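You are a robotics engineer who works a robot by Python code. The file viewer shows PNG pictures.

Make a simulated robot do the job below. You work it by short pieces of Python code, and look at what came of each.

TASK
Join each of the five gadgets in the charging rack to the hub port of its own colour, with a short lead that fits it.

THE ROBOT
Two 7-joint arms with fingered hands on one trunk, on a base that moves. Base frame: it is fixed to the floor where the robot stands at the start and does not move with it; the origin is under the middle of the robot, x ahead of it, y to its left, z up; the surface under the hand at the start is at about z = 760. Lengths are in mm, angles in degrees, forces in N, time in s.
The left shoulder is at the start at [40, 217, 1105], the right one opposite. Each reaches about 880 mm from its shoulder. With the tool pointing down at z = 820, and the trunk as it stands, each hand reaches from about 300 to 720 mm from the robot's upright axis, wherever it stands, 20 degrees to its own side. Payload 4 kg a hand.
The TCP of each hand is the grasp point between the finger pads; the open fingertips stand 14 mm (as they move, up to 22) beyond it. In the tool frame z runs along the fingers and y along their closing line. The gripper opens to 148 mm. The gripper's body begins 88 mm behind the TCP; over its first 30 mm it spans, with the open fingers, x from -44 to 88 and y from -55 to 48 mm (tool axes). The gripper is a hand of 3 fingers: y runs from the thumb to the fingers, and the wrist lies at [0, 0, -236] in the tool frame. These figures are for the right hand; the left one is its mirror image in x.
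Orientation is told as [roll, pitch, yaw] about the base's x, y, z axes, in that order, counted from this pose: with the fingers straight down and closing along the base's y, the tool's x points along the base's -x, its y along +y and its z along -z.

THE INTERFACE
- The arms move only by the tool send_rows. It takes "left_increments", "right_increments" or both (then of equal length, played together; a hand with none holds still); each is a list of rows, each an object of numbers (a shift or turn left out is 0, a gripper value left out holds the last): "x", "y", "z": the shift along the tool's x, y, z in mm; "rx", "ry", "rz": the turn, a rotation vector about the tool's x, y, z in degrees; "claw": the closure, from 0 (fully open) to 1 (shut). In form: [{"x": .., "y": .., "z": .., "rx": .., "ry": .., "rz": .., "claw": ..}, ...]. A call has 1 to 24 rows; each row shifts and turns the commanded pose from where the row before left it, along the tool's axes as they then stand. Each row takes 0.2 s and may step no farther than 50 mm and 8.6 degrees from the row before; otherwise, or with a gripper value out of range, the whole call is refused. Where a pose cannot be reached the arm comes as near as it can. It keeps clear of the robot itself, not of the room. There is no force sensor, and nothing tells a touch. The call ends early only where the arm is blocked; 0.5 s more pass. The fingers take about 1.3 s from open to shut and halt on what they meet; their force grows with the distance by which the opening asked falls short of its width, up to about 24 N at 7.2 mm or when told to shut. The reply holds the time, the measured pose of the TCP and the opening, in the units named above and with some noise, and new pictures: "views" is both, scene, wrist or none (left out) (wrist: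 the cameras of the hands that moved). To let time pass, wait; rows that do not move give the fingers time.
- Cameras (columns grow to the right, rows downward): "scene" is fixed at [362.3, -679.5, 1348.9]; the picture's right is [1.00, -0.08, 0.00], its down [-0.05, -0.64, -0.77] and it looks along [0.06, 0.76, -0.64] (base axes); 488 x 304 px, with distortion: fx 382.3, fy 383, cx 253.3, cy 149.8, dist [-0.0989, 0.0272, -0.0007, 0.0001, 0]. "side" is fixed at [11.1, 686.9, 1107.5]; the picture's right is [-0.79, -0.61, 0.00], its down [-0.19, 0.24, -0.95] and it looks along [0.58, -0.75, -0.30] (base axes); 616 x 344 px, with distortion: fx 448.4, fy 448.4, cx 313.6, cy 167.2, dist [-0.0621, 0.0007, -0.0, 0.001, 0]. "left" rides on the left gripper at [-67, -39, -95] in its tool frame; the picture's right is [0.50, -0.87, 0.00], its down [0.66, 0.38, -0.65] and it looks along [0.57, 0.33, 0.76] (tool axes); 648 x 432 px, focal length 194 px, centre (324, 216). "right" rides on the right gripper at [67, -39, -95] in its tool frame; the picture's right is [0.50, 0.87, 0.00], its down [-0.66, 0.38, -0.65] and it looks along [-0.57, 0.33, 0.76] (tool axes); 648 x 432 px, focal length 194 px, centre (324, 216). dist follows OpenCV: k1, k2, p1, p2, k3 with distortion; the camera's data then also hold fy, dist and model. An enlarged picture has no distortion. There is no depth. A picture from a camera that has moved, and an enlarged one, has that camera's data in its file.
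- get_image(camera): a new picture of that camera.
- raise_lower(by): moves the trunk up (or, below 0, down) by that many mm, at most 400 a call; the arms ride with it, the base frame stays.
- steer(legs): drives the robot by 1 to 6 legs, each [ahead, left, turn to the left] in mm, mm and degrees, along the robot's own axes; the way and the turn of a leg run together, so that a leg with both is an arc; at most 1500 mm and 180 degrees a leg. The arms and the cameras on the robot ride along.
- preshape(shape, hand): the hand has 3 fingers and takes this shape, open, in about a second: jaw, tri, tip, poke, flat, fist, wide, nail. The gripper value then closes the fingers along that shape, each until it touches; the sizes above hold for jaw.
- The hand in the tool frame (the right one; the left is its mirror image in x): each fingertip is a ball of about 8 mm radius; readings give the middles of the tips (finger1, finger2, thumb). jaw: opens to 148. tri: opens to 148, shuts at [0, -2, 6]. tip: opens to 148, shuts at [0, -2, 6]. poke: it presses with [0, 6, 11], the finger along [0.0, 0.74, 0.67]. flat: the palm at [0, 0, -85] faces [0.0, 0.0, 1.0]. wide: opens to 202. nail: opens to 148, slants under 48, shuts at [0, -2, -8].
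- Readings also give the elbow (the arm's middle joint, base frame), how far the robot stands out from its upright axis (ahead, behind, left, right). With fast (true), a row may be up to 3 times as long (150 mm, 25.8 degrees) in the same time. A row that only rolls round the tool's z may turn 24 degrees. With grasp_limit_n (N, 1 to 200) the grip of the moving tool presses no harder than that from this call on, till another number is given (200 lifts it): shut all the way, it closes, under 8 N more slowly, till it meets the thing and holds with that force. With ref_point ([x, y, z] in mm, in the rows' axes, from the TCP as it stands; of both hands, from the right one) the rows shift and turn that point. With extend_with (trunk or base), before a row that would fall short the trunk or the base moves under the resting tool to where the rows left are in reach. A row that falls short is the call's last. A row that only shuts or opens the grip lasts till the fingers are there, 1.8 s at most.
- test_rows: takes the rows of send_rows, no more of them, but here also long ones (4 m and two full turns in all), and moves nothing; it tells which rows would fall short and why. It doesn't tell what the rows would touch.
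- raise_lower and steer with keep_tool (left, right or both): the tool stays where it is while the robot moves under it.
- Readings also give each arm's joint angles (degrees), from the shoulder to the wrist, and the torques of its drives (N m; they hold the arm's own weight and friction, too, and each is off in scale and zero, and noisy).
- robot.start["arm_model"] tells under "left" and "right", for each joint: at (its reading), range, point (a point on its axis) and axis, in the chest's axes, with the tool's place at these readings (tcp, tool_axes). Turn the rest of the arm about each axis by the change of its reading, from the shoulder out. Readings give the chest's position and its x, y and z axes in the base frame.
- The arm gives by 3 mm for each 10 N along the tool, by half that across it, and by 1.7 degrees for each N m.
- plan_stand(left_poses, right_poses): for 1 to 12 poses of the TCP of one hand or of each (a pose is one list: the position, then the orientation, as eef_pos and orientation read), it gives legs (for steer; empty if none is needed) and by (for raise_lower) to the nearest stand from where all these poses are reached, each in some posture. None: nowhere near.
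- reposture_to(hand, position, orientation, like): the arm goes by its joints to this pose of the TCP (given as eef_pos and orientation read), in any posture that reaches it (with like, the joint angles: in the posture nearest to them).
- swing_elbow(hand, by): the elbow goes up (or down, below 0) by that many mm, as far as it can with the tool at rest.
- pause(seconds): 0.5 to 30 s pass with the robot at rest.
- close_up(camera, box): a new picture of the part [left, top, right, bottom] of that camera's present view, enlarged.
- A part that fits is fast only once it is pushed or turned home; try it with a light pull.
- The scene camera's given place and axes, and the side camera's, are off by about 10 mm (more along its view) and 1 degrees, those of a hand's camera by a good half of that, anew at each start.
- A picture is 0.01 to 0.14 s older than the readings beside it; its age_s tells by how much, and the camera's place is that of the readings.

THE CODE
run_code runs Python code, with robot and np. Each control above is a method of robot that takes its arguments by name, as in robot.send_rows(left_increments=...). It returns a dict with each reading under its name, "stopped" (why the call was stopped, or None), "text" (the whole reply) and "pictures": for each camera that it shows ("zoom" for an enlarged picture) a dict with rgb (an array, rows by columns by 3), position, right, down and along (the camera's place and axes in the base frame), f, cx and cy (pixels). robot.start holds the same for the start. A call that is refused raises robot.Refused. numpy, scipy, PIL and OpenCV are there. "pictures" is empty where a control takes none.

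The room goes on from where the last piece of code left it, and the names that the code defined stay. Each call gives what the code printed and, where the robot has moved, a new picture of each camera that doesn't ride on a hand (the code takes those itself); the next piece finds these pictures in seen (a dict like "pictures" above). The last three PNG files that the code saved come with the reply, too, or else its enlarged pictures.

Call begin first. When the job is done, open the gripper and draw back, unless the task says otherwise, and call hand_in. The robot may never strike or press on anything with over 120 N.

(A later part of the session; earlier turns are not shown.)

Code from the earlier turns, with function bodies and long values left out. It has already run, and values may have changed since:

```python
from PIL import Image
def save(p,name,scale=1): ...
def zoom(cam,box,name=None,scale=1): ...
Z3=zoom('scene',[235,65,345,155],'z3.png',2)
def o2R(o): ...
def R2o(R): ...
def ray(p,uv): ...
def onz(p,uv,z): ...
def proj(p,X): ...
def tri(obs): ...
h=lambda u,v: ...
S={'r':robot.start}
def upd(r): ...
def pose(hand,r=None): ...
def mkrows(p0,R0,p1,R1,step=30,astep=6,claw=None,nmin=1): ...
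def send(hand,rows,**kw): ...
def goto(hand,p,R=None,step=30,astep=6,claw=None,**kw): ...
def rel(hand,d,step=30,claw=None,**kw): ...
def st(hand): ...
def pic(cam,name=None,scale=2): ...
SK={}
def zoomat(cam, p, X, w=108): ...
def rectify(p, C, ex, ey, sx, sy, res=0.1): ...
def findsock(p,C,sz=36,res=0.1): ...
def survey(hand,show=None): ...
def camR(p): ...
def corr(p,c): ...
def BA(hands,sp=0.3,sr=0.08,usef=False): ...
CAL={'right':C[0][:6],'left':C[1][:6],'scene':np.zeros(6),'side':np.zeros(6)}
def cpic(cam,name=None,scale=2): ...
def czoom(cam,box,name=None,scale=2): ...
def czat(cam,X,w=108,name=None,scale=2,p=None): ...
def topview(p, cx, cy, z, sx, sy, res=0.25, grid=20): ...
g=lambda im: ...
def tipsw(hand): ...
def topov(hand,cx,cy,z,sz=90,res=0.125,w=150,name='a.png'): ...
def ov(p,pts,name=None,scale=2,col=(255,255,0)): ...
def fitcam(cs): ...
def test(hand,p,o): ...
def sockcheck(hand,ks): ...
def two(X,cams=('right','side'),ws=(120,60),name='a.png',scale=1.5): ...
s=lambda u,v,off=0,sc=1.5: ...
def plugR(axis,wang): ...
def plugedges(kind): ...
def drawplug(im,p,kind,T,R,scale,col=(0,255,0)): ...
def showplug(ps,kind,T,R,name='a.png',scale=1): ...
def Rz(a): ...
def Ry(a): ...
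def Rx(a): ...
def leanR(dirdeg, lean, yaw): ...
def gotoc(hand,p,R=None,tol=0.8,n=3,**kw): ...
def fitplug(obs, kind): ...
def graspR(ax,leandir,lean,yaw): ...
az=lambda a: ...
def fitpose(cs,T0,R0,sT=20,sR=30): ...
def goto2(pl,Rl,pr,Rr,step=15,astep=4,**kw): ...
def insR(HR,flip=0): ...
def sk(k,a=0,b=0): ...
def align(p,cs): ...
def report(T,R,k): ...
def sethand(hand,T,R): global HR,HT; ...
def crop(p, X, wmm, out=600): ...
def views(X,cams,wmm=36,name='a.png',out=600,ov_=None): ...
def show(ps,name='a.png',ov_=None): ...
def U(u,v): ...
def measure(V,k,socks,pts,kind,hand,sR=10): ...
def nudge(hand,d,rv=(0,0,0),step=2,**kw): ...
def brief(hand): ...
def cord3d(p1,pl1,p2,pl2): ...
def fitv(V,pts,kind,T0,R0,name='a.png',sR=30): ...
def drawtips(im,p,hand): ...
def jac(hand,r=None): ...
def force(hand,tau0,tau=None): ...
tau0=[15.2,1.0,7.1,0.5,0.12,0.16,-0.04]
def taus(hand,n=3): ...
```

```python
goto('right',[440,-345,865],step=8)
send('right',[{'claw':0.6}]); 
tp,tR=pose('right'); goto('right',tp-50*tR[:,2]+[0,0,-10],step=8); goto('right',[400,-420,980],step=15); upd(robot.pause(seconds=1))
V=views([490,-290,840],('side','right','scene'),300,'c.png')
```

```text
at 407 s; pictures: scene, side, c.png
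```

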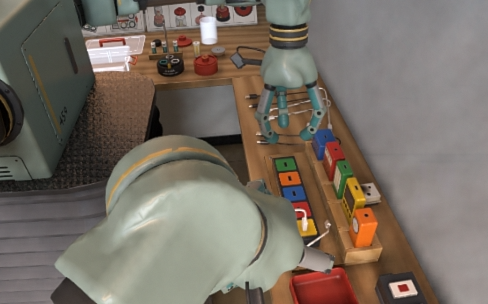

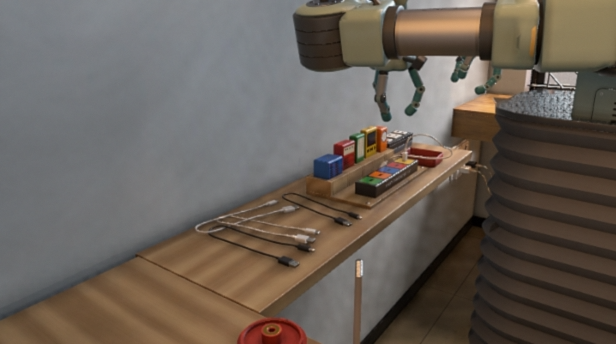

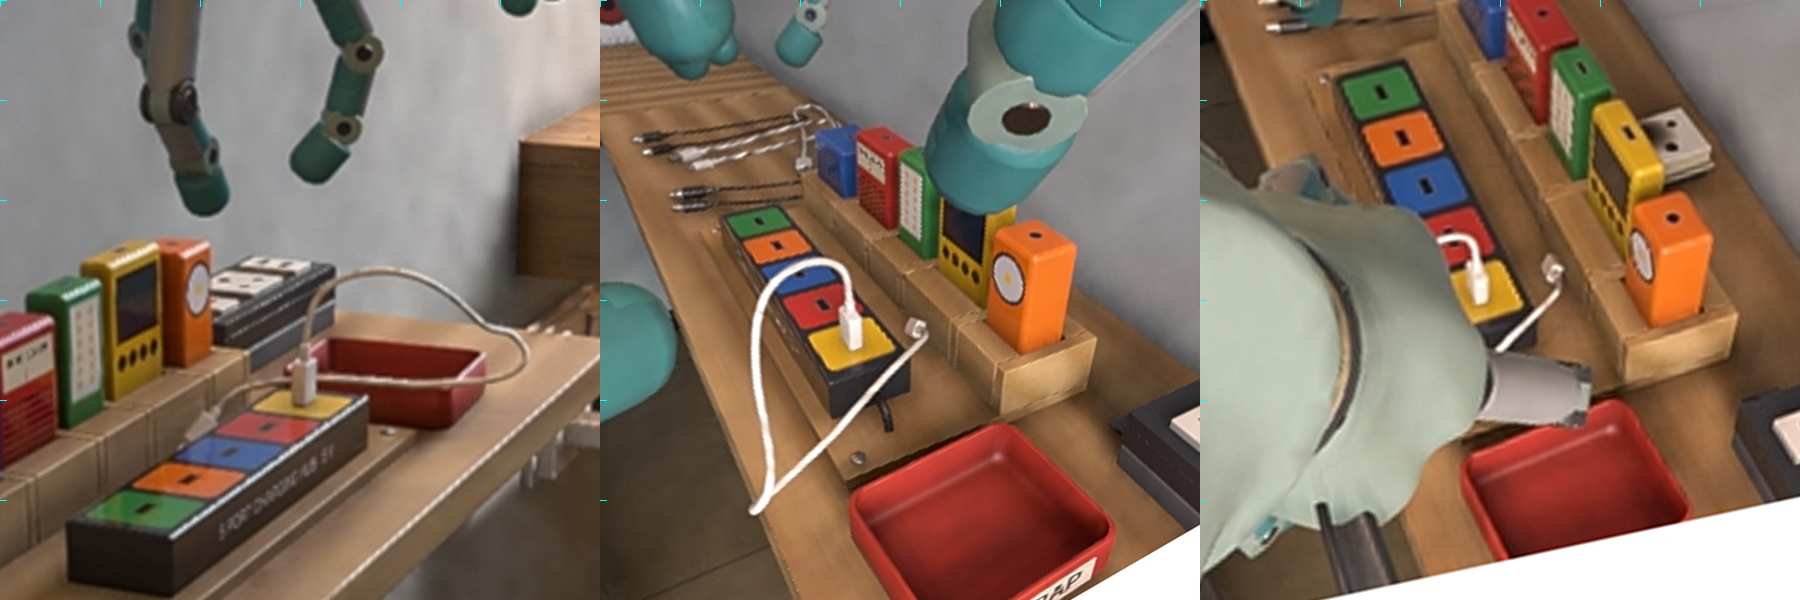

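```python
scn=V[2]
cs=[(V[2],U(*uv),SK[k]) for k,uv in dict(hG=(1381,92),hO=(1402,138),hB=(1425,187),gR=(1542,14),gG=(1582,69),gY=(1628,133),gO=(1673,218)).items()]
Cd=cord3d(V[0],[(305,350),(312,295),(350,273),(400,272),(450,290),(490,325),(520,342),(527,362),(500,378),(440,383),(380,382),(330,380),(270,385),(230,396),(212,412)],V[1],[U(*a) for a in [(850,300),(846,272),(825,261),(790,268),(765,295),(757,340),(758,410),(769,455),(768,495),(753,512),(790,480),(850,420),(900,362),(922,335),(915,326)]])
V2=views([510,-235,790],('side','right','scene','left'),90,'a.png',out=450)
```

```text
[305 350] [ 490.93 -297.76  812.  ] 0.0
[312 295] [ 471.33 -266.61  849.24] 0.9
[350 273] [ 462.71 -290.3   856.69] 0.0
[400 272] [ 459.32 -344.61  845.83] 0.1
[450 290] [ 414.93 -303.67  850.3 ] 0.0
[490 325] [ 405.94 -335.67  826.01] 0.1
[520 342] [ 397.71 -357.42  812.79] 0.0
[527 362] [ 393.08 -353.91  803.85] 0.7
[500 378] [ 402.37 -342.24  796.97] 0.0
[440 383] [ 413.49 -289.26  806.81] 0.0
[380 382] [ 427.05 -247.73  816.42] 0.1
[330 380] [ 441.79 -223.14  822.03] 0.1
[270 385] [ 464.61 -206.34  821.03] 0.0
[230 396] [ 515.09 -261.81  794.23] 0.0
[212 412] [ 488.44 -193.52  808.26] 0.0
at 407 s; pictures: a.png
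```

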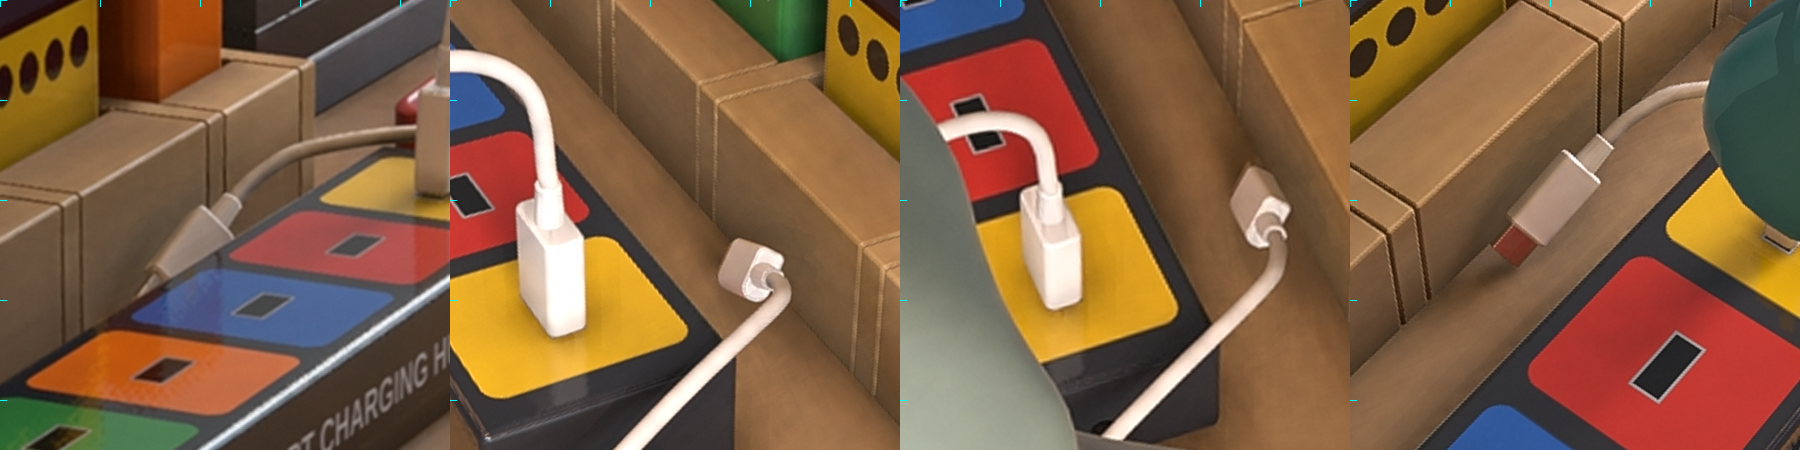

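```python
def uncorr(p,c):  # crop pictures carry the corrected pose; scene has none yet
    return p
zs=zoom('scene',[255,115,400,265]); ov(zs,SK,'b.png',2.5)
goto('left',[440,-190,950],leanR(93,10,150)); goto('right',[420,-400,960],leanR(250,15,40))
W=views([450,-300,810],('left','right','side'),220)
```

```text
at 410 s; pictures: scene, side, b.png, a.png
```

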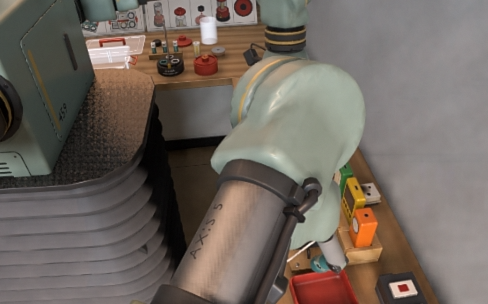

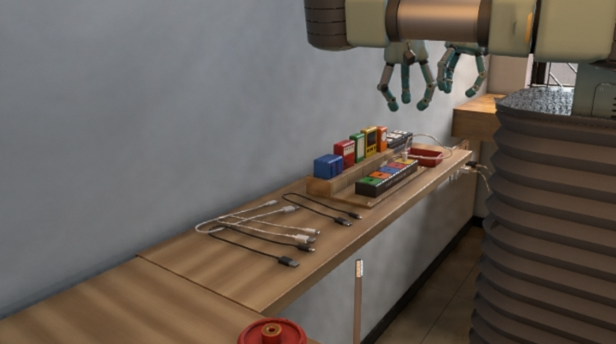

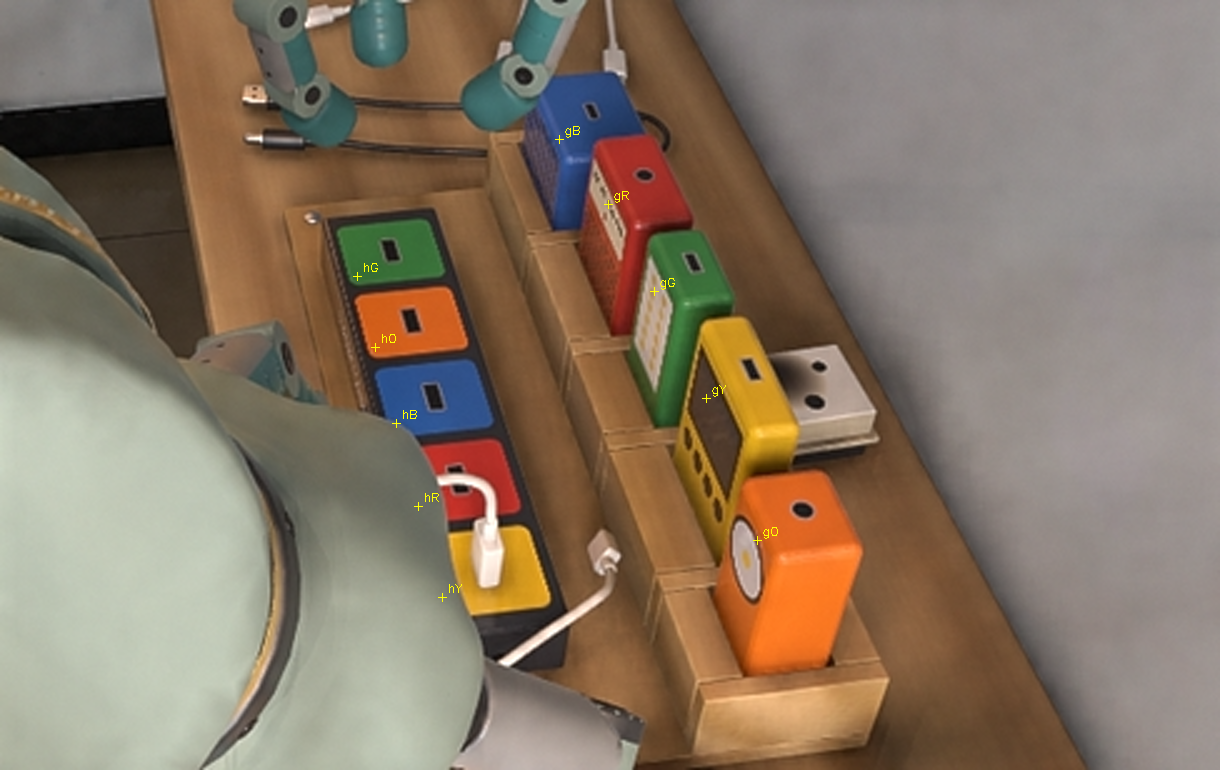

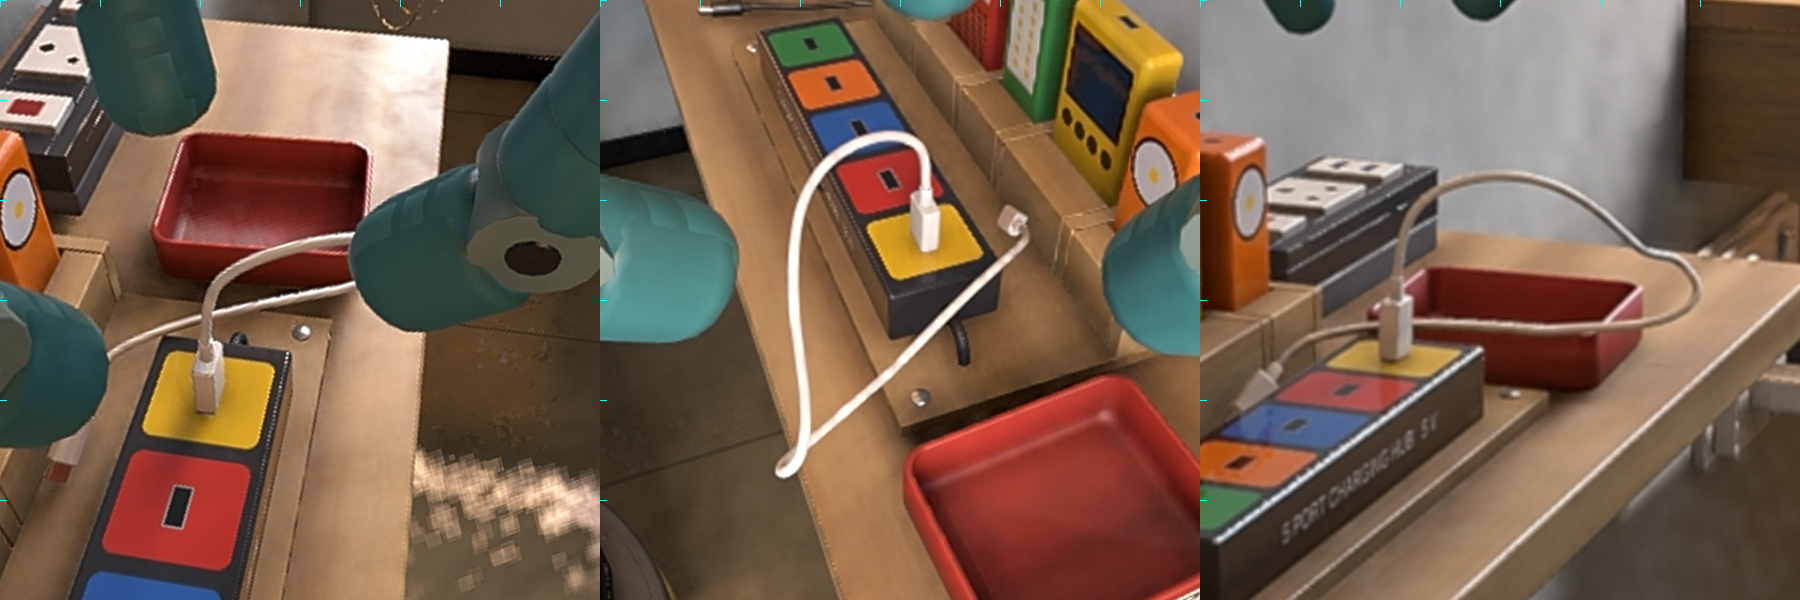

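```python
cs=[(zs,(u/2.5,v/2.5),SK[k]) for k,(u,v) in dict(hG=(391,251),hO=(412,321),hB=(433,397),hR=(457,478),gB=(591,111),gR=(645,175),gG=(694,262),gY=(752,369),gO=(803,510)).items()]
cs+=[(Z3,h(272,466),np.array([422.8,61.3,767.5])),(Z3,h(196,218),np.array([407.1,229.9,767.5]))]
CAL['scene']=fitcam(cs)
def UU(l): return [U(*a) for a in l]
Cd=cord3d(W[2],UU([(1280,365),(1300,338),(1350,326),(1450,325),(1520,326),(1600,327),(1670,318),(1697,295)]),W[1],UU([(1017,222),(1024,238),(1018,255),(930,335),(830,425),(780,472)]))
print(np.cumsum(np.linalg.norm(np.diff(Cd,axis=0),axis=1)))
Cd2=cord3d(W[2],UU([(1400,270),(1410,200),(1450,180),(1510,175),(1580,200),(1640,246),(1690,268)]),W[1],UU([(925,188),(922,150),(890,133),(830,155),(800,210),(793,310),(803,390),(803,440),(790,468)]))
```

```text
[-10.5    7.35   3.4   -0.21  -0.22   0.4 ] 
 [-0.16  0.23 -0.39  0.12  0.09  0.06  0.16  0.69  0.77  0.51  0.15  0.14 -0.12  0.04 -1.22 -0.59  0.18 -0.33  0.22 -0.47 -0.16 -0.04]
[ 80 365] [ 519.18 -257.74  788.34] 0.0
[100 338] [ 514.54 -265.    797.19] 0.0
[150 326] [ 503.13 -282.93  798.38] 0.1
[250 325] [ 470.98 -301.86  797.41] 0.1
[320 326] [ 448.08 -314.93  796.14] 0.4
[400 327] [ 422.22 -329.77  794.97] 0.2
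[470 318] [ 400.32 -344.65  797.2 ] 0.1
[497 295] [ 393.06 -353.72  804.63] 0.1
[ 12.36  33.65  70.97  97.36 127.2  153.77 167.56]
[200 270] [ 472.28 -262.29  828.27] 0.1
[210 200] [ 469.64 -268.28  851.93] 1.6
[250 180] [ 463.09 -285.22  857.16] 0.1
[310 175] [ 435.82 -276.86  863.46] 0.1
[380 200] [ 416.96 -296.14  851.91] 0.0
[440 246] [ 406.91 -329.75  827.94] 0.1
[490 268] [ 397.21 -357.42  813.71] 0.1
at 410 s; pictures: none, as the robot has not moved
```

```python
print(tri([(W[1],U(1120,379)),(W[0],U(158,235))]),tri([(W[1],U(907,460)),(W[2],U(1592,334))]))
im=np.hstack([topview(W[1],440,-340,787,200,160,0.3,20),topview(W[0],440,-340,787,200,160,0.3,20)]); Image.fromarray(im).save('a.png')
```

```text
(array([ 522.25, -343.1 ,  787.44]), array([0.31, 0.31])) (array([ 435.26, -351.08,  785.4 ]), array([1.01, 1.01]))
at 410 s; pictures: a.png
```

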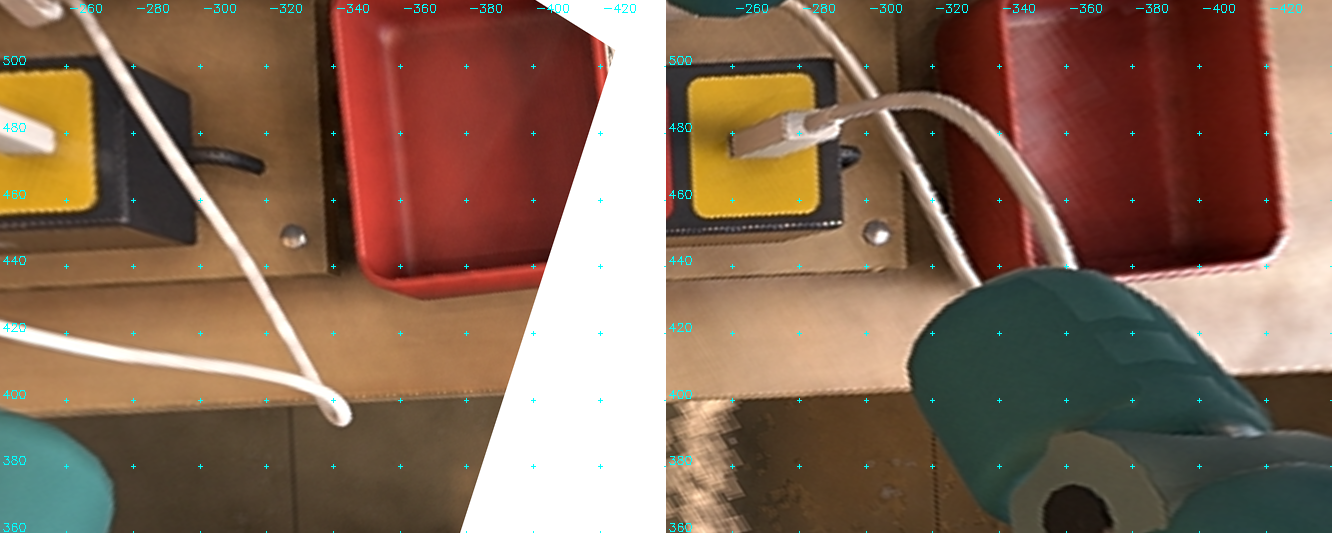

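```python
Rh=leanR(280,28,27); K=np.array([408,-339,796.]); e=Rh@np.array([0,-1.,0]); G=K+3*Rh[:,2]-5*e
print(G,test('right',G,Rh)['text'])
send('right',[{'claw':0.8}])
goto('right',G-70*Rh[:,2],Rh); gotoc('right',G-25*Rh[:,2],Rh,step=10); 
W=views(K,('left','right','side'),120,'a.png',out=500)
goto('right',G,Rh,step=5); st('right')
W=views(K,('left','right','side'),120,'b.png',out=500)
```

```text
[ 405.58 -333.71  795.6 ] every row is in reach
right fingertips at the last pose, as now bent (base frame): [[366.0, -331.0, 793.0], [424.0, -303.0, 802.0], [420.0, -361.0, 772.0]]
right t 417.6 pos [405.1, -333.8, 794.8] ori [27.0, -7.6, 25.2] w 29.2 tips [[19.3, 12.2, 6.5], [-20.5, 10.6, 5.6], [0.1, -23.0, 5.8]] 
   q [60.4, 56.1, -70.2, 115.5, -111.8, 85.9, 91.3] tau [12.92, 4.36, 6.02, 0.42, 0.24, 0.05, -0.15] elb [241.4, -656.5, 1002.4]
at 418 s; pictures: scene, side, a.png, b.png
```

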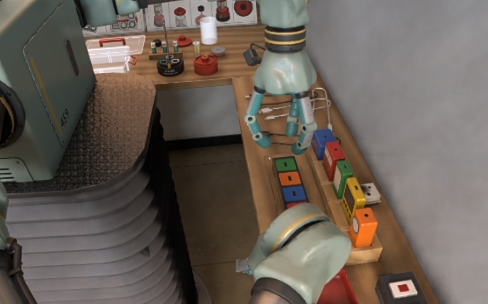

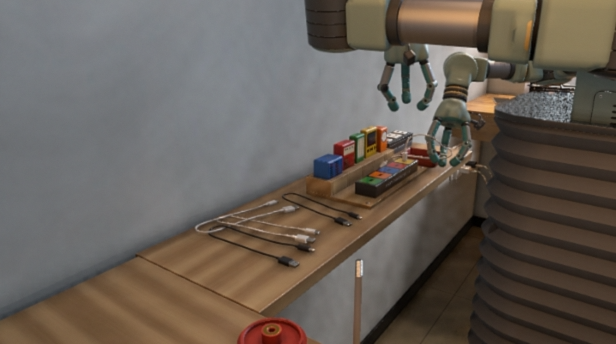

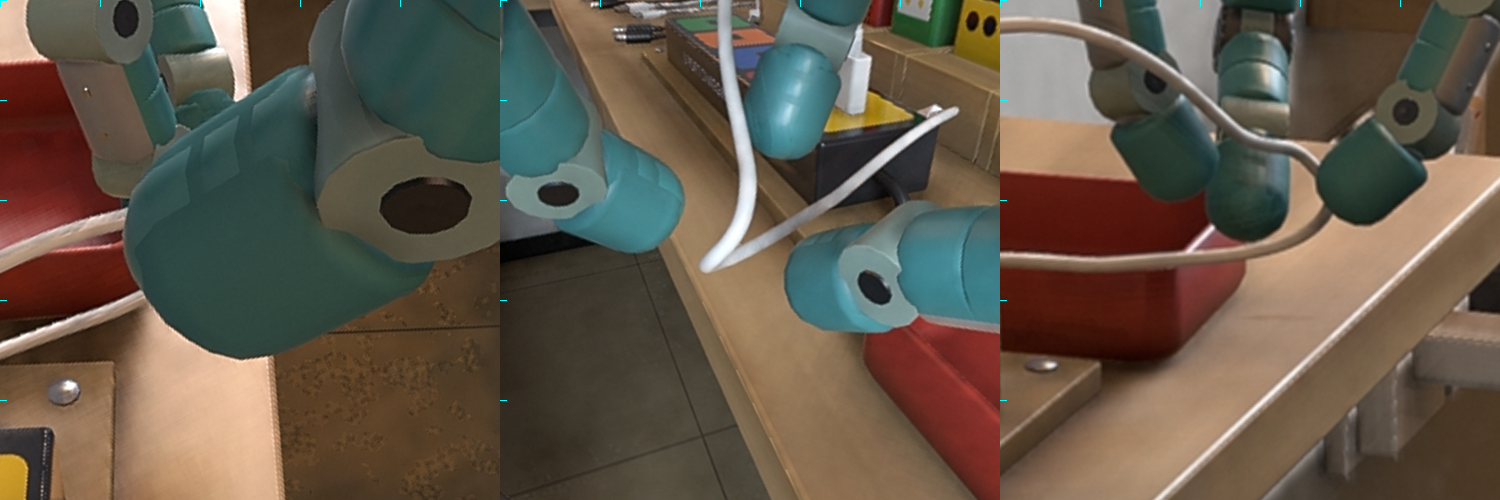

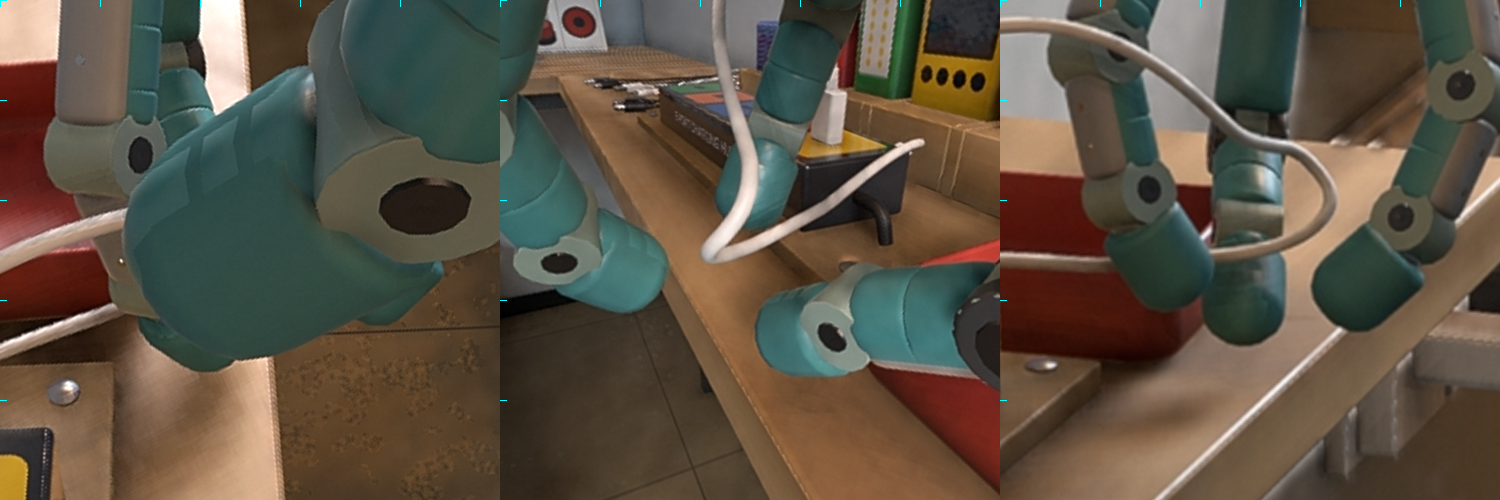

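```python
send('right',[{'claw':1.0}],grasp_limit_n=3); brief('right')
goto2([430,-100,980],None,[415,-330,860],None,step=8)
W=views([440,-300,840],('right','side'),220,'a.png',out=500)
goto('right',[425,-280,960],leanR(270,40,27),step=8); brief('right'); upd(robot.pause(seconds=1))
W=views([450,-270,880],('left','right','side'),260,'b.png')
```

```text
[405.1, -333.7, 794.9] [27.0, -7.6, 25.2] 0.2 [12.27, 4.83, 6.03, 1.04] [8.1, 8.5, 8.6]
[424.8, -278.6, 960.4] [36.8, -17.0, 21.5] 0.2 [13.42, 3.94, 6.05, -0.53] [8.1, 8.0, 8.6]
at 427 s; pictures: scene, side, a.png, b.png
```

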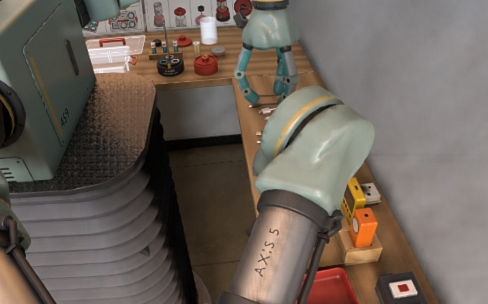

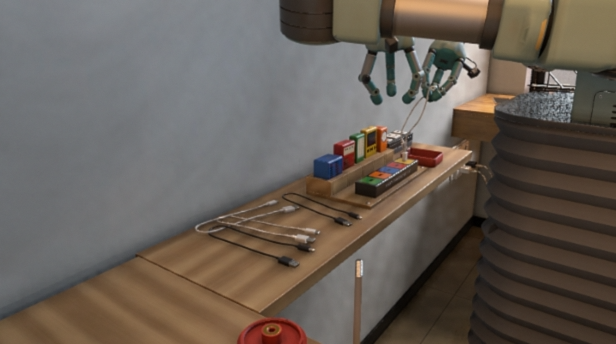

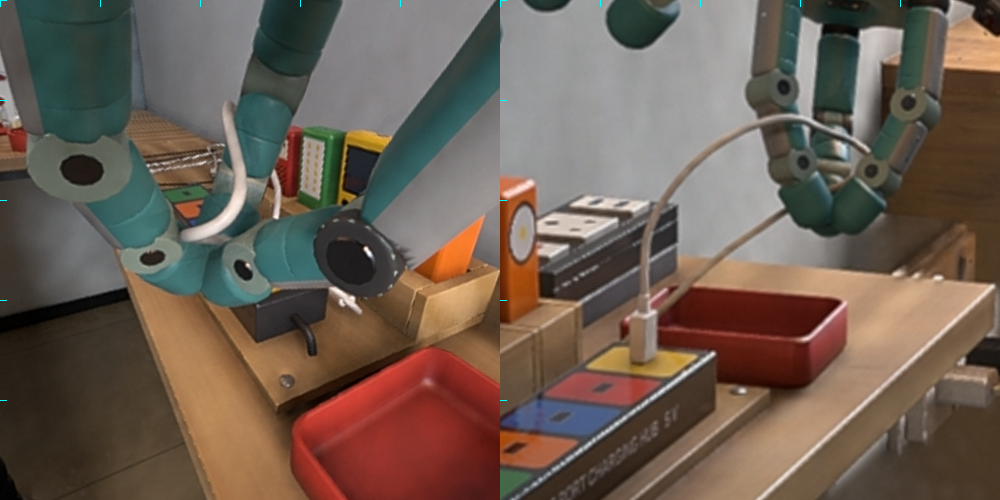

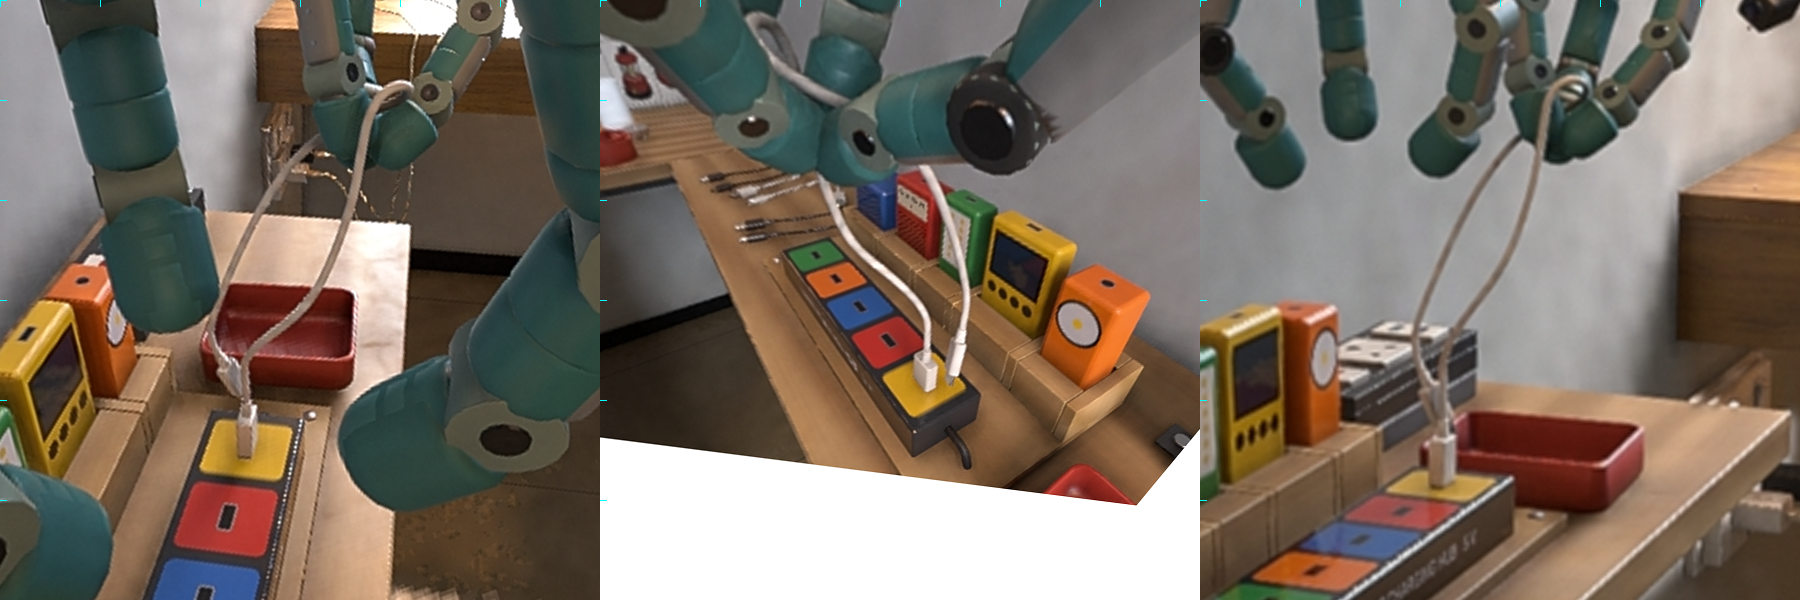

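```python
goto2([450,-50,940],leanR(70,15,150),[388,-195,962],leanR(255,42,27),step=8); upd(robot.pause(seconds=2)); brief('right')
W=views([425,-200,880],('left','right','side'),240,'b.png')
```

```text
[389.3, -194.8, 962.9] [33.4, -26.3, 19.0] 0.2 [13.33, 1.51, 5.82, -0.4] [8.1, 6.3, 8.6]
at 432 s; pictures: scene, side, b.png
```

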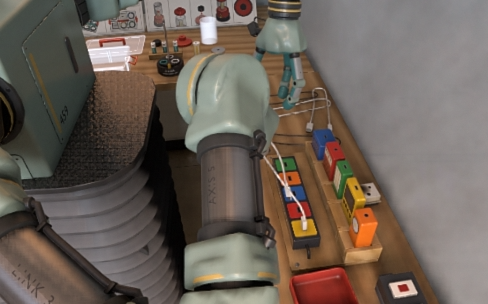

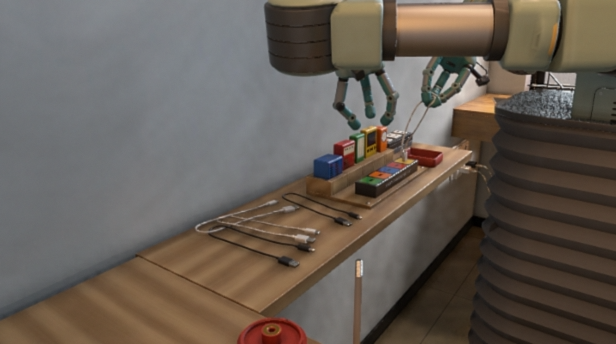

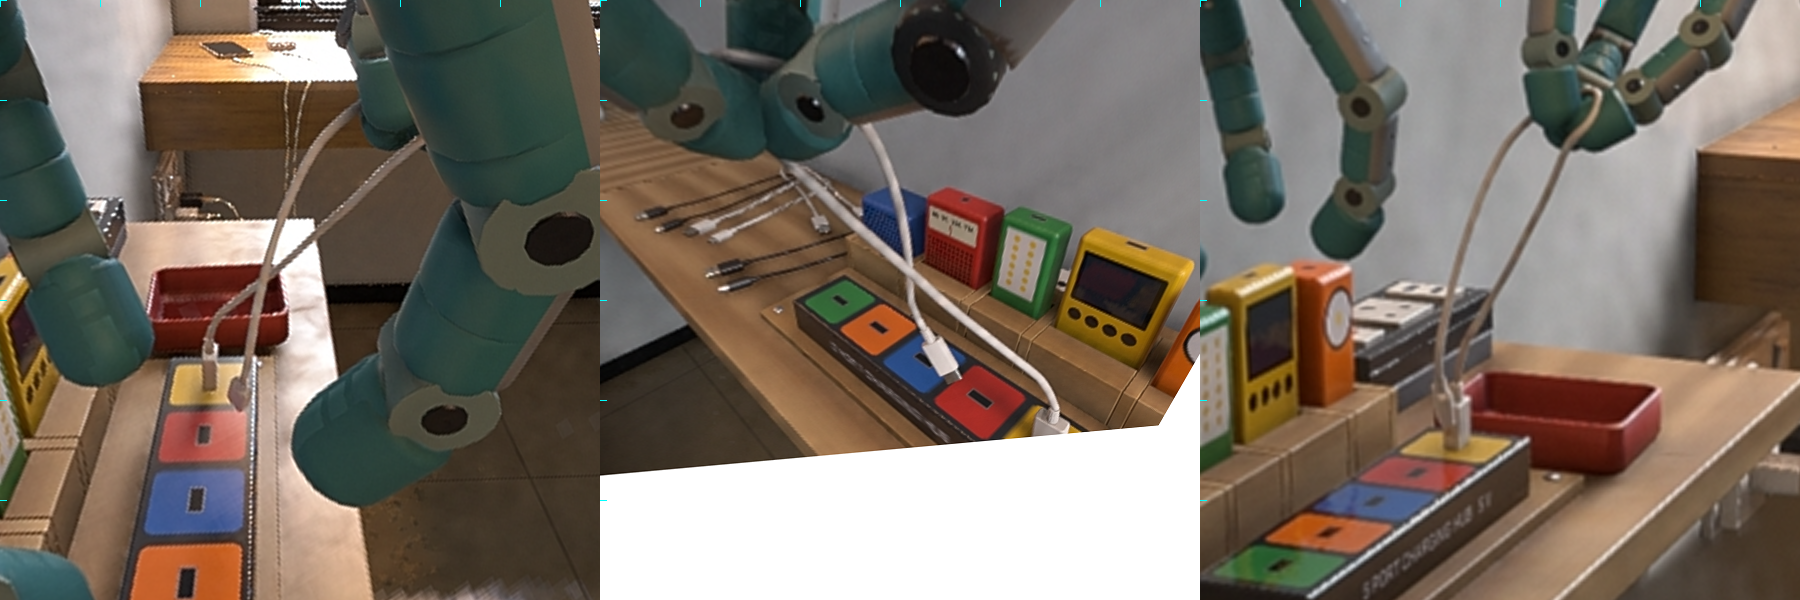

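```python
X,res=tri([(W[0],U(239,392)),(W[1],U(940,356))]); print(X,res)
V=views(X+[0,0,4],('left','right','scene'),60)
```

```text
[ 451.05 -201.9   832.39] [0.69 0.69]
at 432 s; pictures: a.png
```

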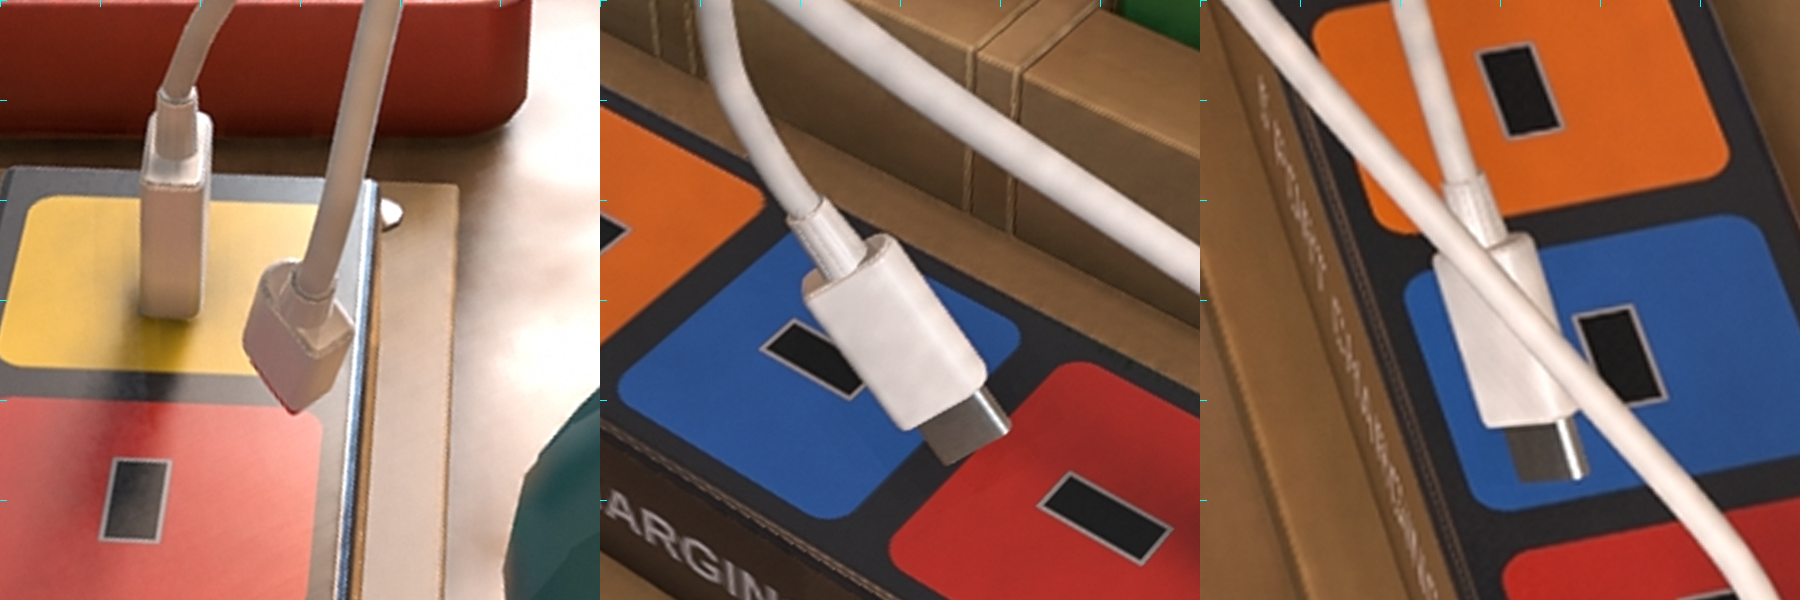

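```python
T,R=fitv(V,[(946,465,(4,-1.1,0)),(1010,430,(-4,0,0)),(810,210,(0,0,-32)),(1462,181,(0,0,-32)),(1520,482,(4,-1.1,0)),(1588,474,(-4,0.5,0)),(314,283,(0,0,-32)),(293,413,(4.7,2.3,-6.6))],'C',X+[0,-5,-12],plugR([0,-0.4,-1],125),sR=60)
Cd=cord3d(W[1],UU([(925,332),(912,290),(908,250),(898,200),(885,160),(868,128)]),W[0],UU([(243,375),(255,310),(268,260),(285,200),(310,150),(340,118),(362,102)]))
print('anchored'); Cd2=cord3d(W[1],UU([(1045,385),(1000,350),(930,290),(860,225),(800,175)]),W[0],UU([(210,340),(222,310),(270,272),(330,215),(390,165),(425,138)]))
```

```text
res mm [ 0.3  -0.28  0.45 -0.65  0.59  0.1  -0.25  0.13 -0.65 -0.   -0.61 -0.03 -0.03  0.23 -0.17  0.36]
tip [ 454.43 -210.23  818.43] axis [ 0.18 -0.54 -0.82] width az 137.6
[325 332] [ 447.67 -194.6   846.29] 1.3
[312 290] [ 445.29 -185.75  867.02] 0.1
[308 250] [ 439.68 -188.65  892.17] 0.0
[298 200] [ 432.85 -190.19  916.99] 0.0
[285 160] [ 427.06 -190.1   933.04] 0.0
[268 128] [ 422.18 -187.91  943.84] 0.0
anchored
[445 385] [ 456.97 -253.31  850.04] 0.0
[400 350] [ 440.17 -239.46  871.1 ] 0.0
[330 290] [ 415.87 -224.48  903.03] 0.0
[260 225] [ 403.19 -206.33  923.35] 0.1
[200 175] [ 392.08 -195.14  938.34] 0.0
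at 432 s; pictures: a.png
```

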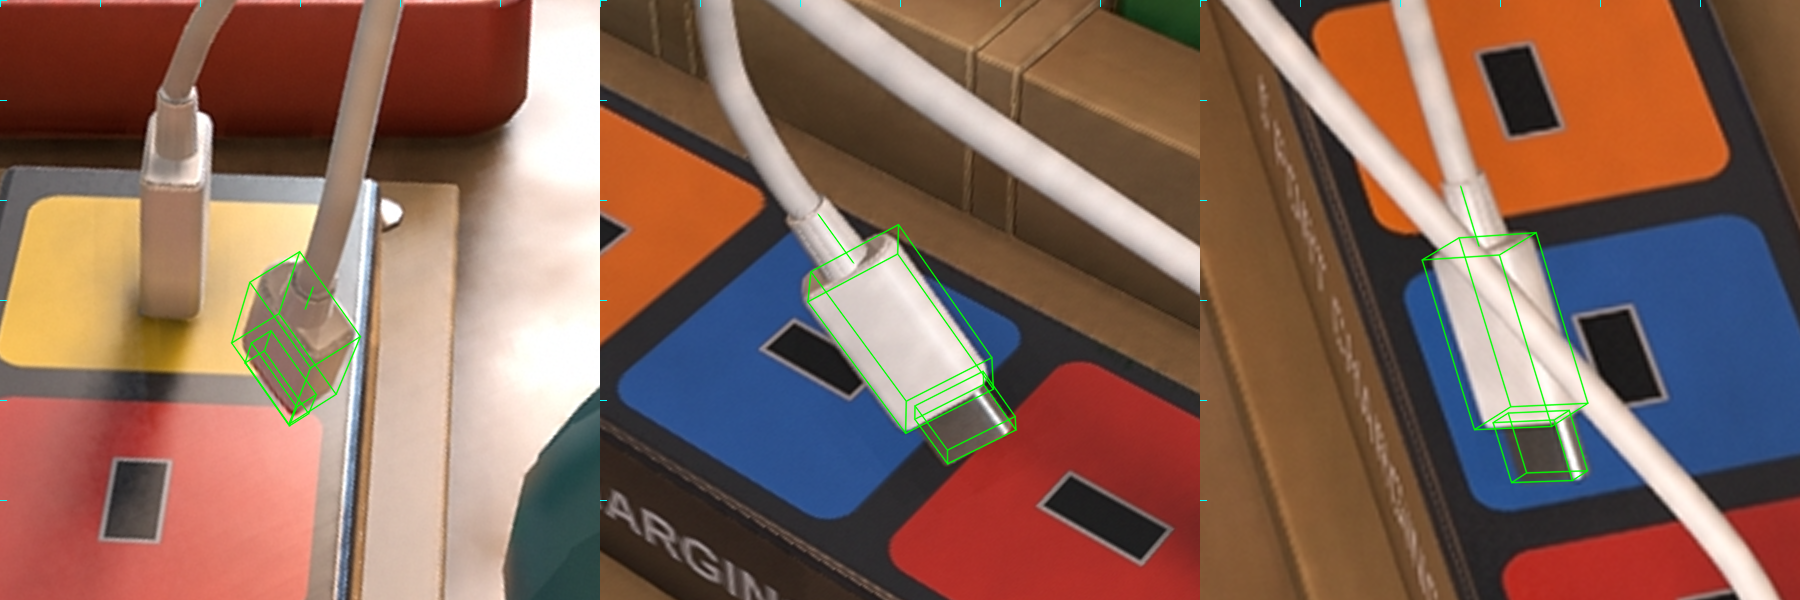

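```python
Rg=leanR(98,41,166); print('rel angle',np.degrees(np.arccos(Rg[:,2]@R[:,2])),'width in tool',np.degrees(np.arctan2(*(Rg.T@R[:,0])[1::-1])))
Pn=T-19*R[:,2]; G=Pn-6*Rg[:,2]-2.0*R[:,0]; A=G-45*Rg[:,2]+12*az(80)
print(G,test('left',A,Rg)['text'][:150])
send('left',[{'claw':0.7}])
goto('left',A,Rg,step=15); gotoc('left',G,Rg,step=5); upd(robot.pause(seconds=1)); st('left')
V=views(Pn,('left','right','scene'),60,ov_=lambda im,p:drawplug(im,p,'C',T,R,1))
```

```text
rel angle 9.023215500012196 width in tool -145.1882082490712
[ 451.78 -197.27  839.64] every row is in reach
left fingertips at the last pose, as now bent (base frame): [[420.0, -168.0, 872.0], [470.0, -176.0, 885.0], [457.0, -139.0, 851
left t 438.4 pos [451.1, -197.4, 839.4] ori [39.0, 14.1, 170.9] w 45.2 tips [[-25.5, 15.5, 6.0], [26.1, 15.1, 6.1], [0.5, -29.8, 6.3]] 
   q [57.3, 27.1, -64.0, 112.9, -132.1, 80.5, 128.0] tau [13.14, 2.75, 6.4, 1.87, 0.22, -0.22, -0.06] elb [333.7, 208.1, 940.6]
at 438 s; pictures: scene, side, a.png
```

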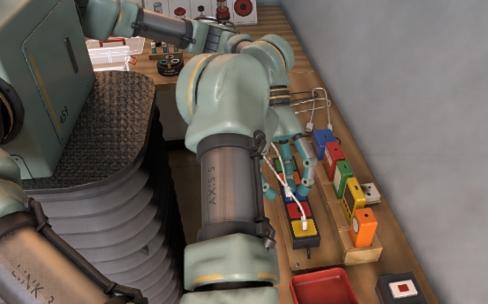

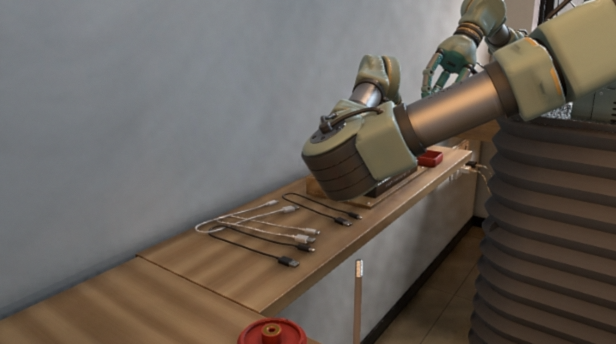

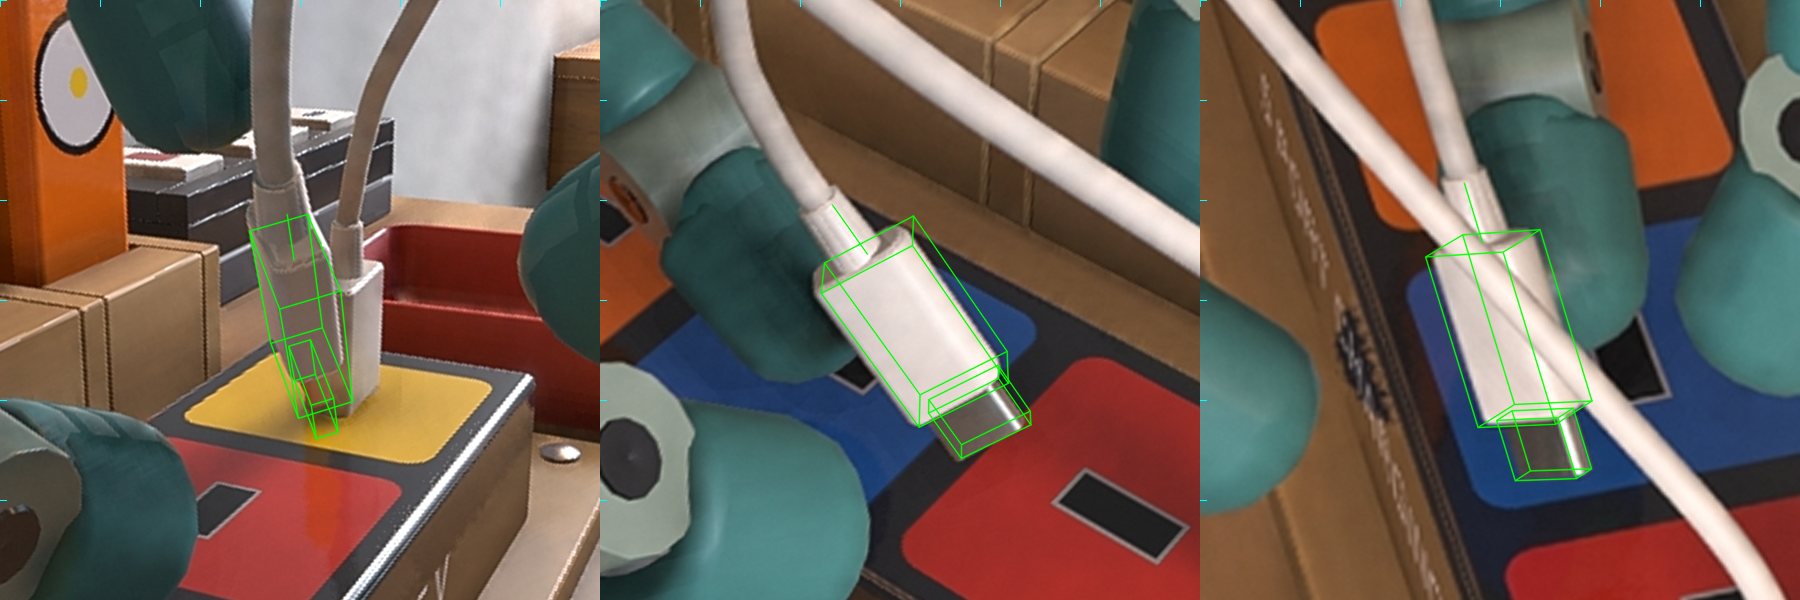

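```python
def softclose(hand,f=(3,8,14)):
    send(hand,[{'claw':0.75},{'claw':0.78},{'claw':0.81}]); upd(robot.pause(seconds=0.7))
    send(hand,[{'claw':1.0}],grasp_limit_n=f[0]); upd(robot.pause(seconds=0.5)); print(S['r'][hand+'_gripper_width'],S['r'][hand+'_fingertips'])
    for ff in f[1:]:
        send(hand,[{'claw':1.0},{}],grasp_limit_n=ff); print(S['r'][hand+'_gripper_width'],S['r'][hand+'_fingertips'])
softclose('left',(3,8))
V=views(Pn,('left','right','scene'),60)
```

```text
3.3 [[-7.5, 5.9, 5.6], [8.3, 4.9, 5.4], [-0.8, -10.6, 5.9]]
4.4 [[-6.7, 6.4, 5.9], [7.8, 3.5, 3.3], [0.6, -8.9, 6.0]]
at 445 s; pictures: scene, side, a.png
```

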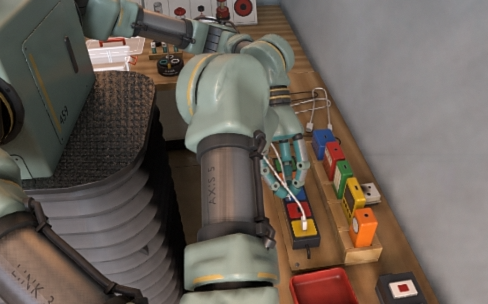

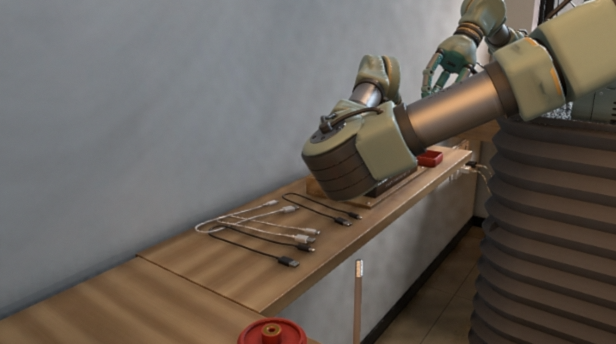

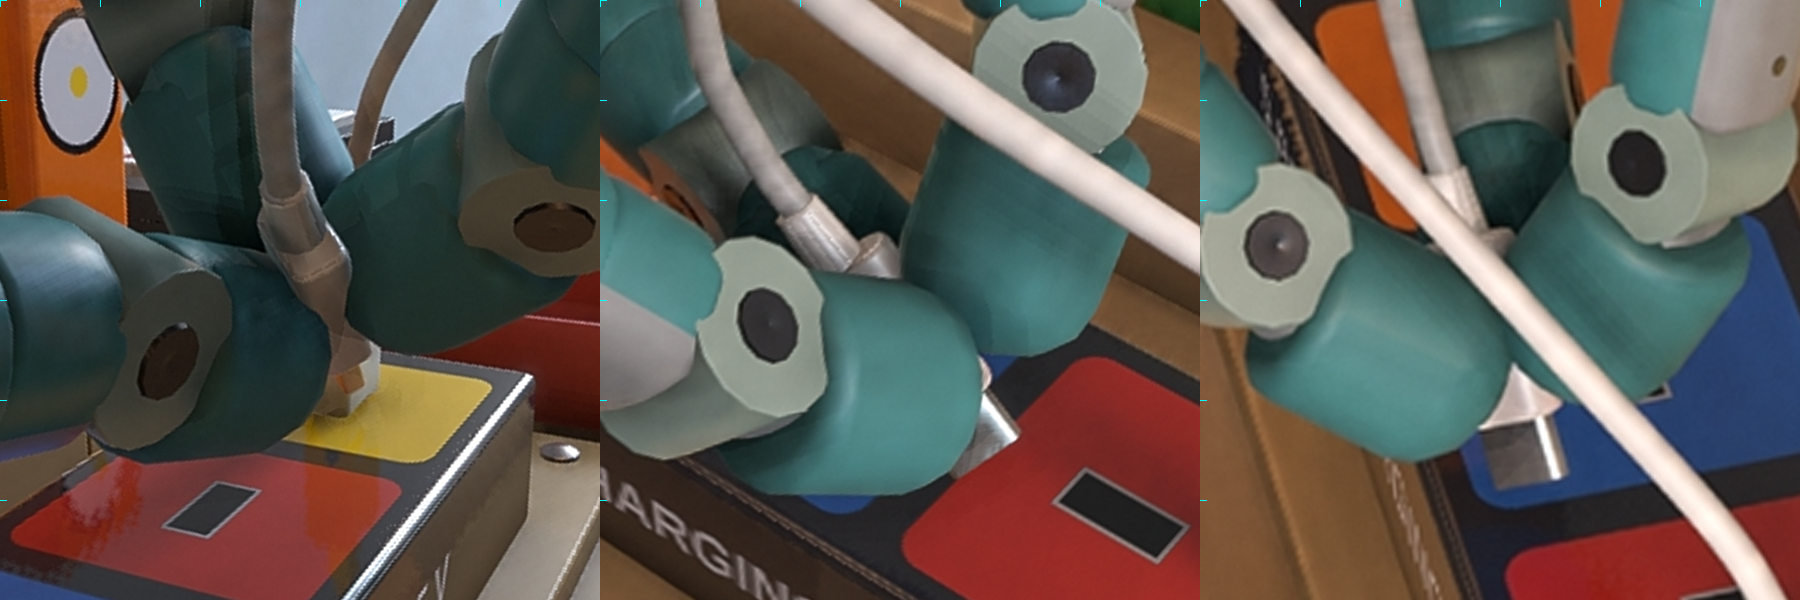

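```python
T,R=fitv(V,[(953,475,(4,-1.1,0)),(1018,437,(-4,0,0)),(796,211,(0,0,-32)),(1447,176,(0,0,-32)),(1496,487,(4,-1.1,0)),(1568,478,(-4,0.5,0)),(283,185,(0,0,-32)),(351,390,(4.15,0,0))],'C',T,R,name='b.png')
sethand('left',T,R)
send('right',[{'claw':0.4}]); tp,tR=pose('right')
goto('right',tp-25*tR[:,2]+[0,0,-5],step=6); upd(robot.pause(seconds=1))
W=views([410,-210,920],('right','scene'),260,'a.png')
```

```text
res mm [ 1.07 -0.98  1.16 -0.81  1.52 -1.2  -0.23 -0.77 -0.2  -0.59 -1.33 -0.5   1.43  1.68  1.    1.83]
tip [ 451.09 -212.96  821.85] axis [ 0.13 -0.65 -0.75] width az 128.3
in hand [-1.9   0.79 23.44] axis [ 0.04 -0.01  1.  ] width az -135.6
at 448 s; pictures: scene, side, b.png, a.png
```

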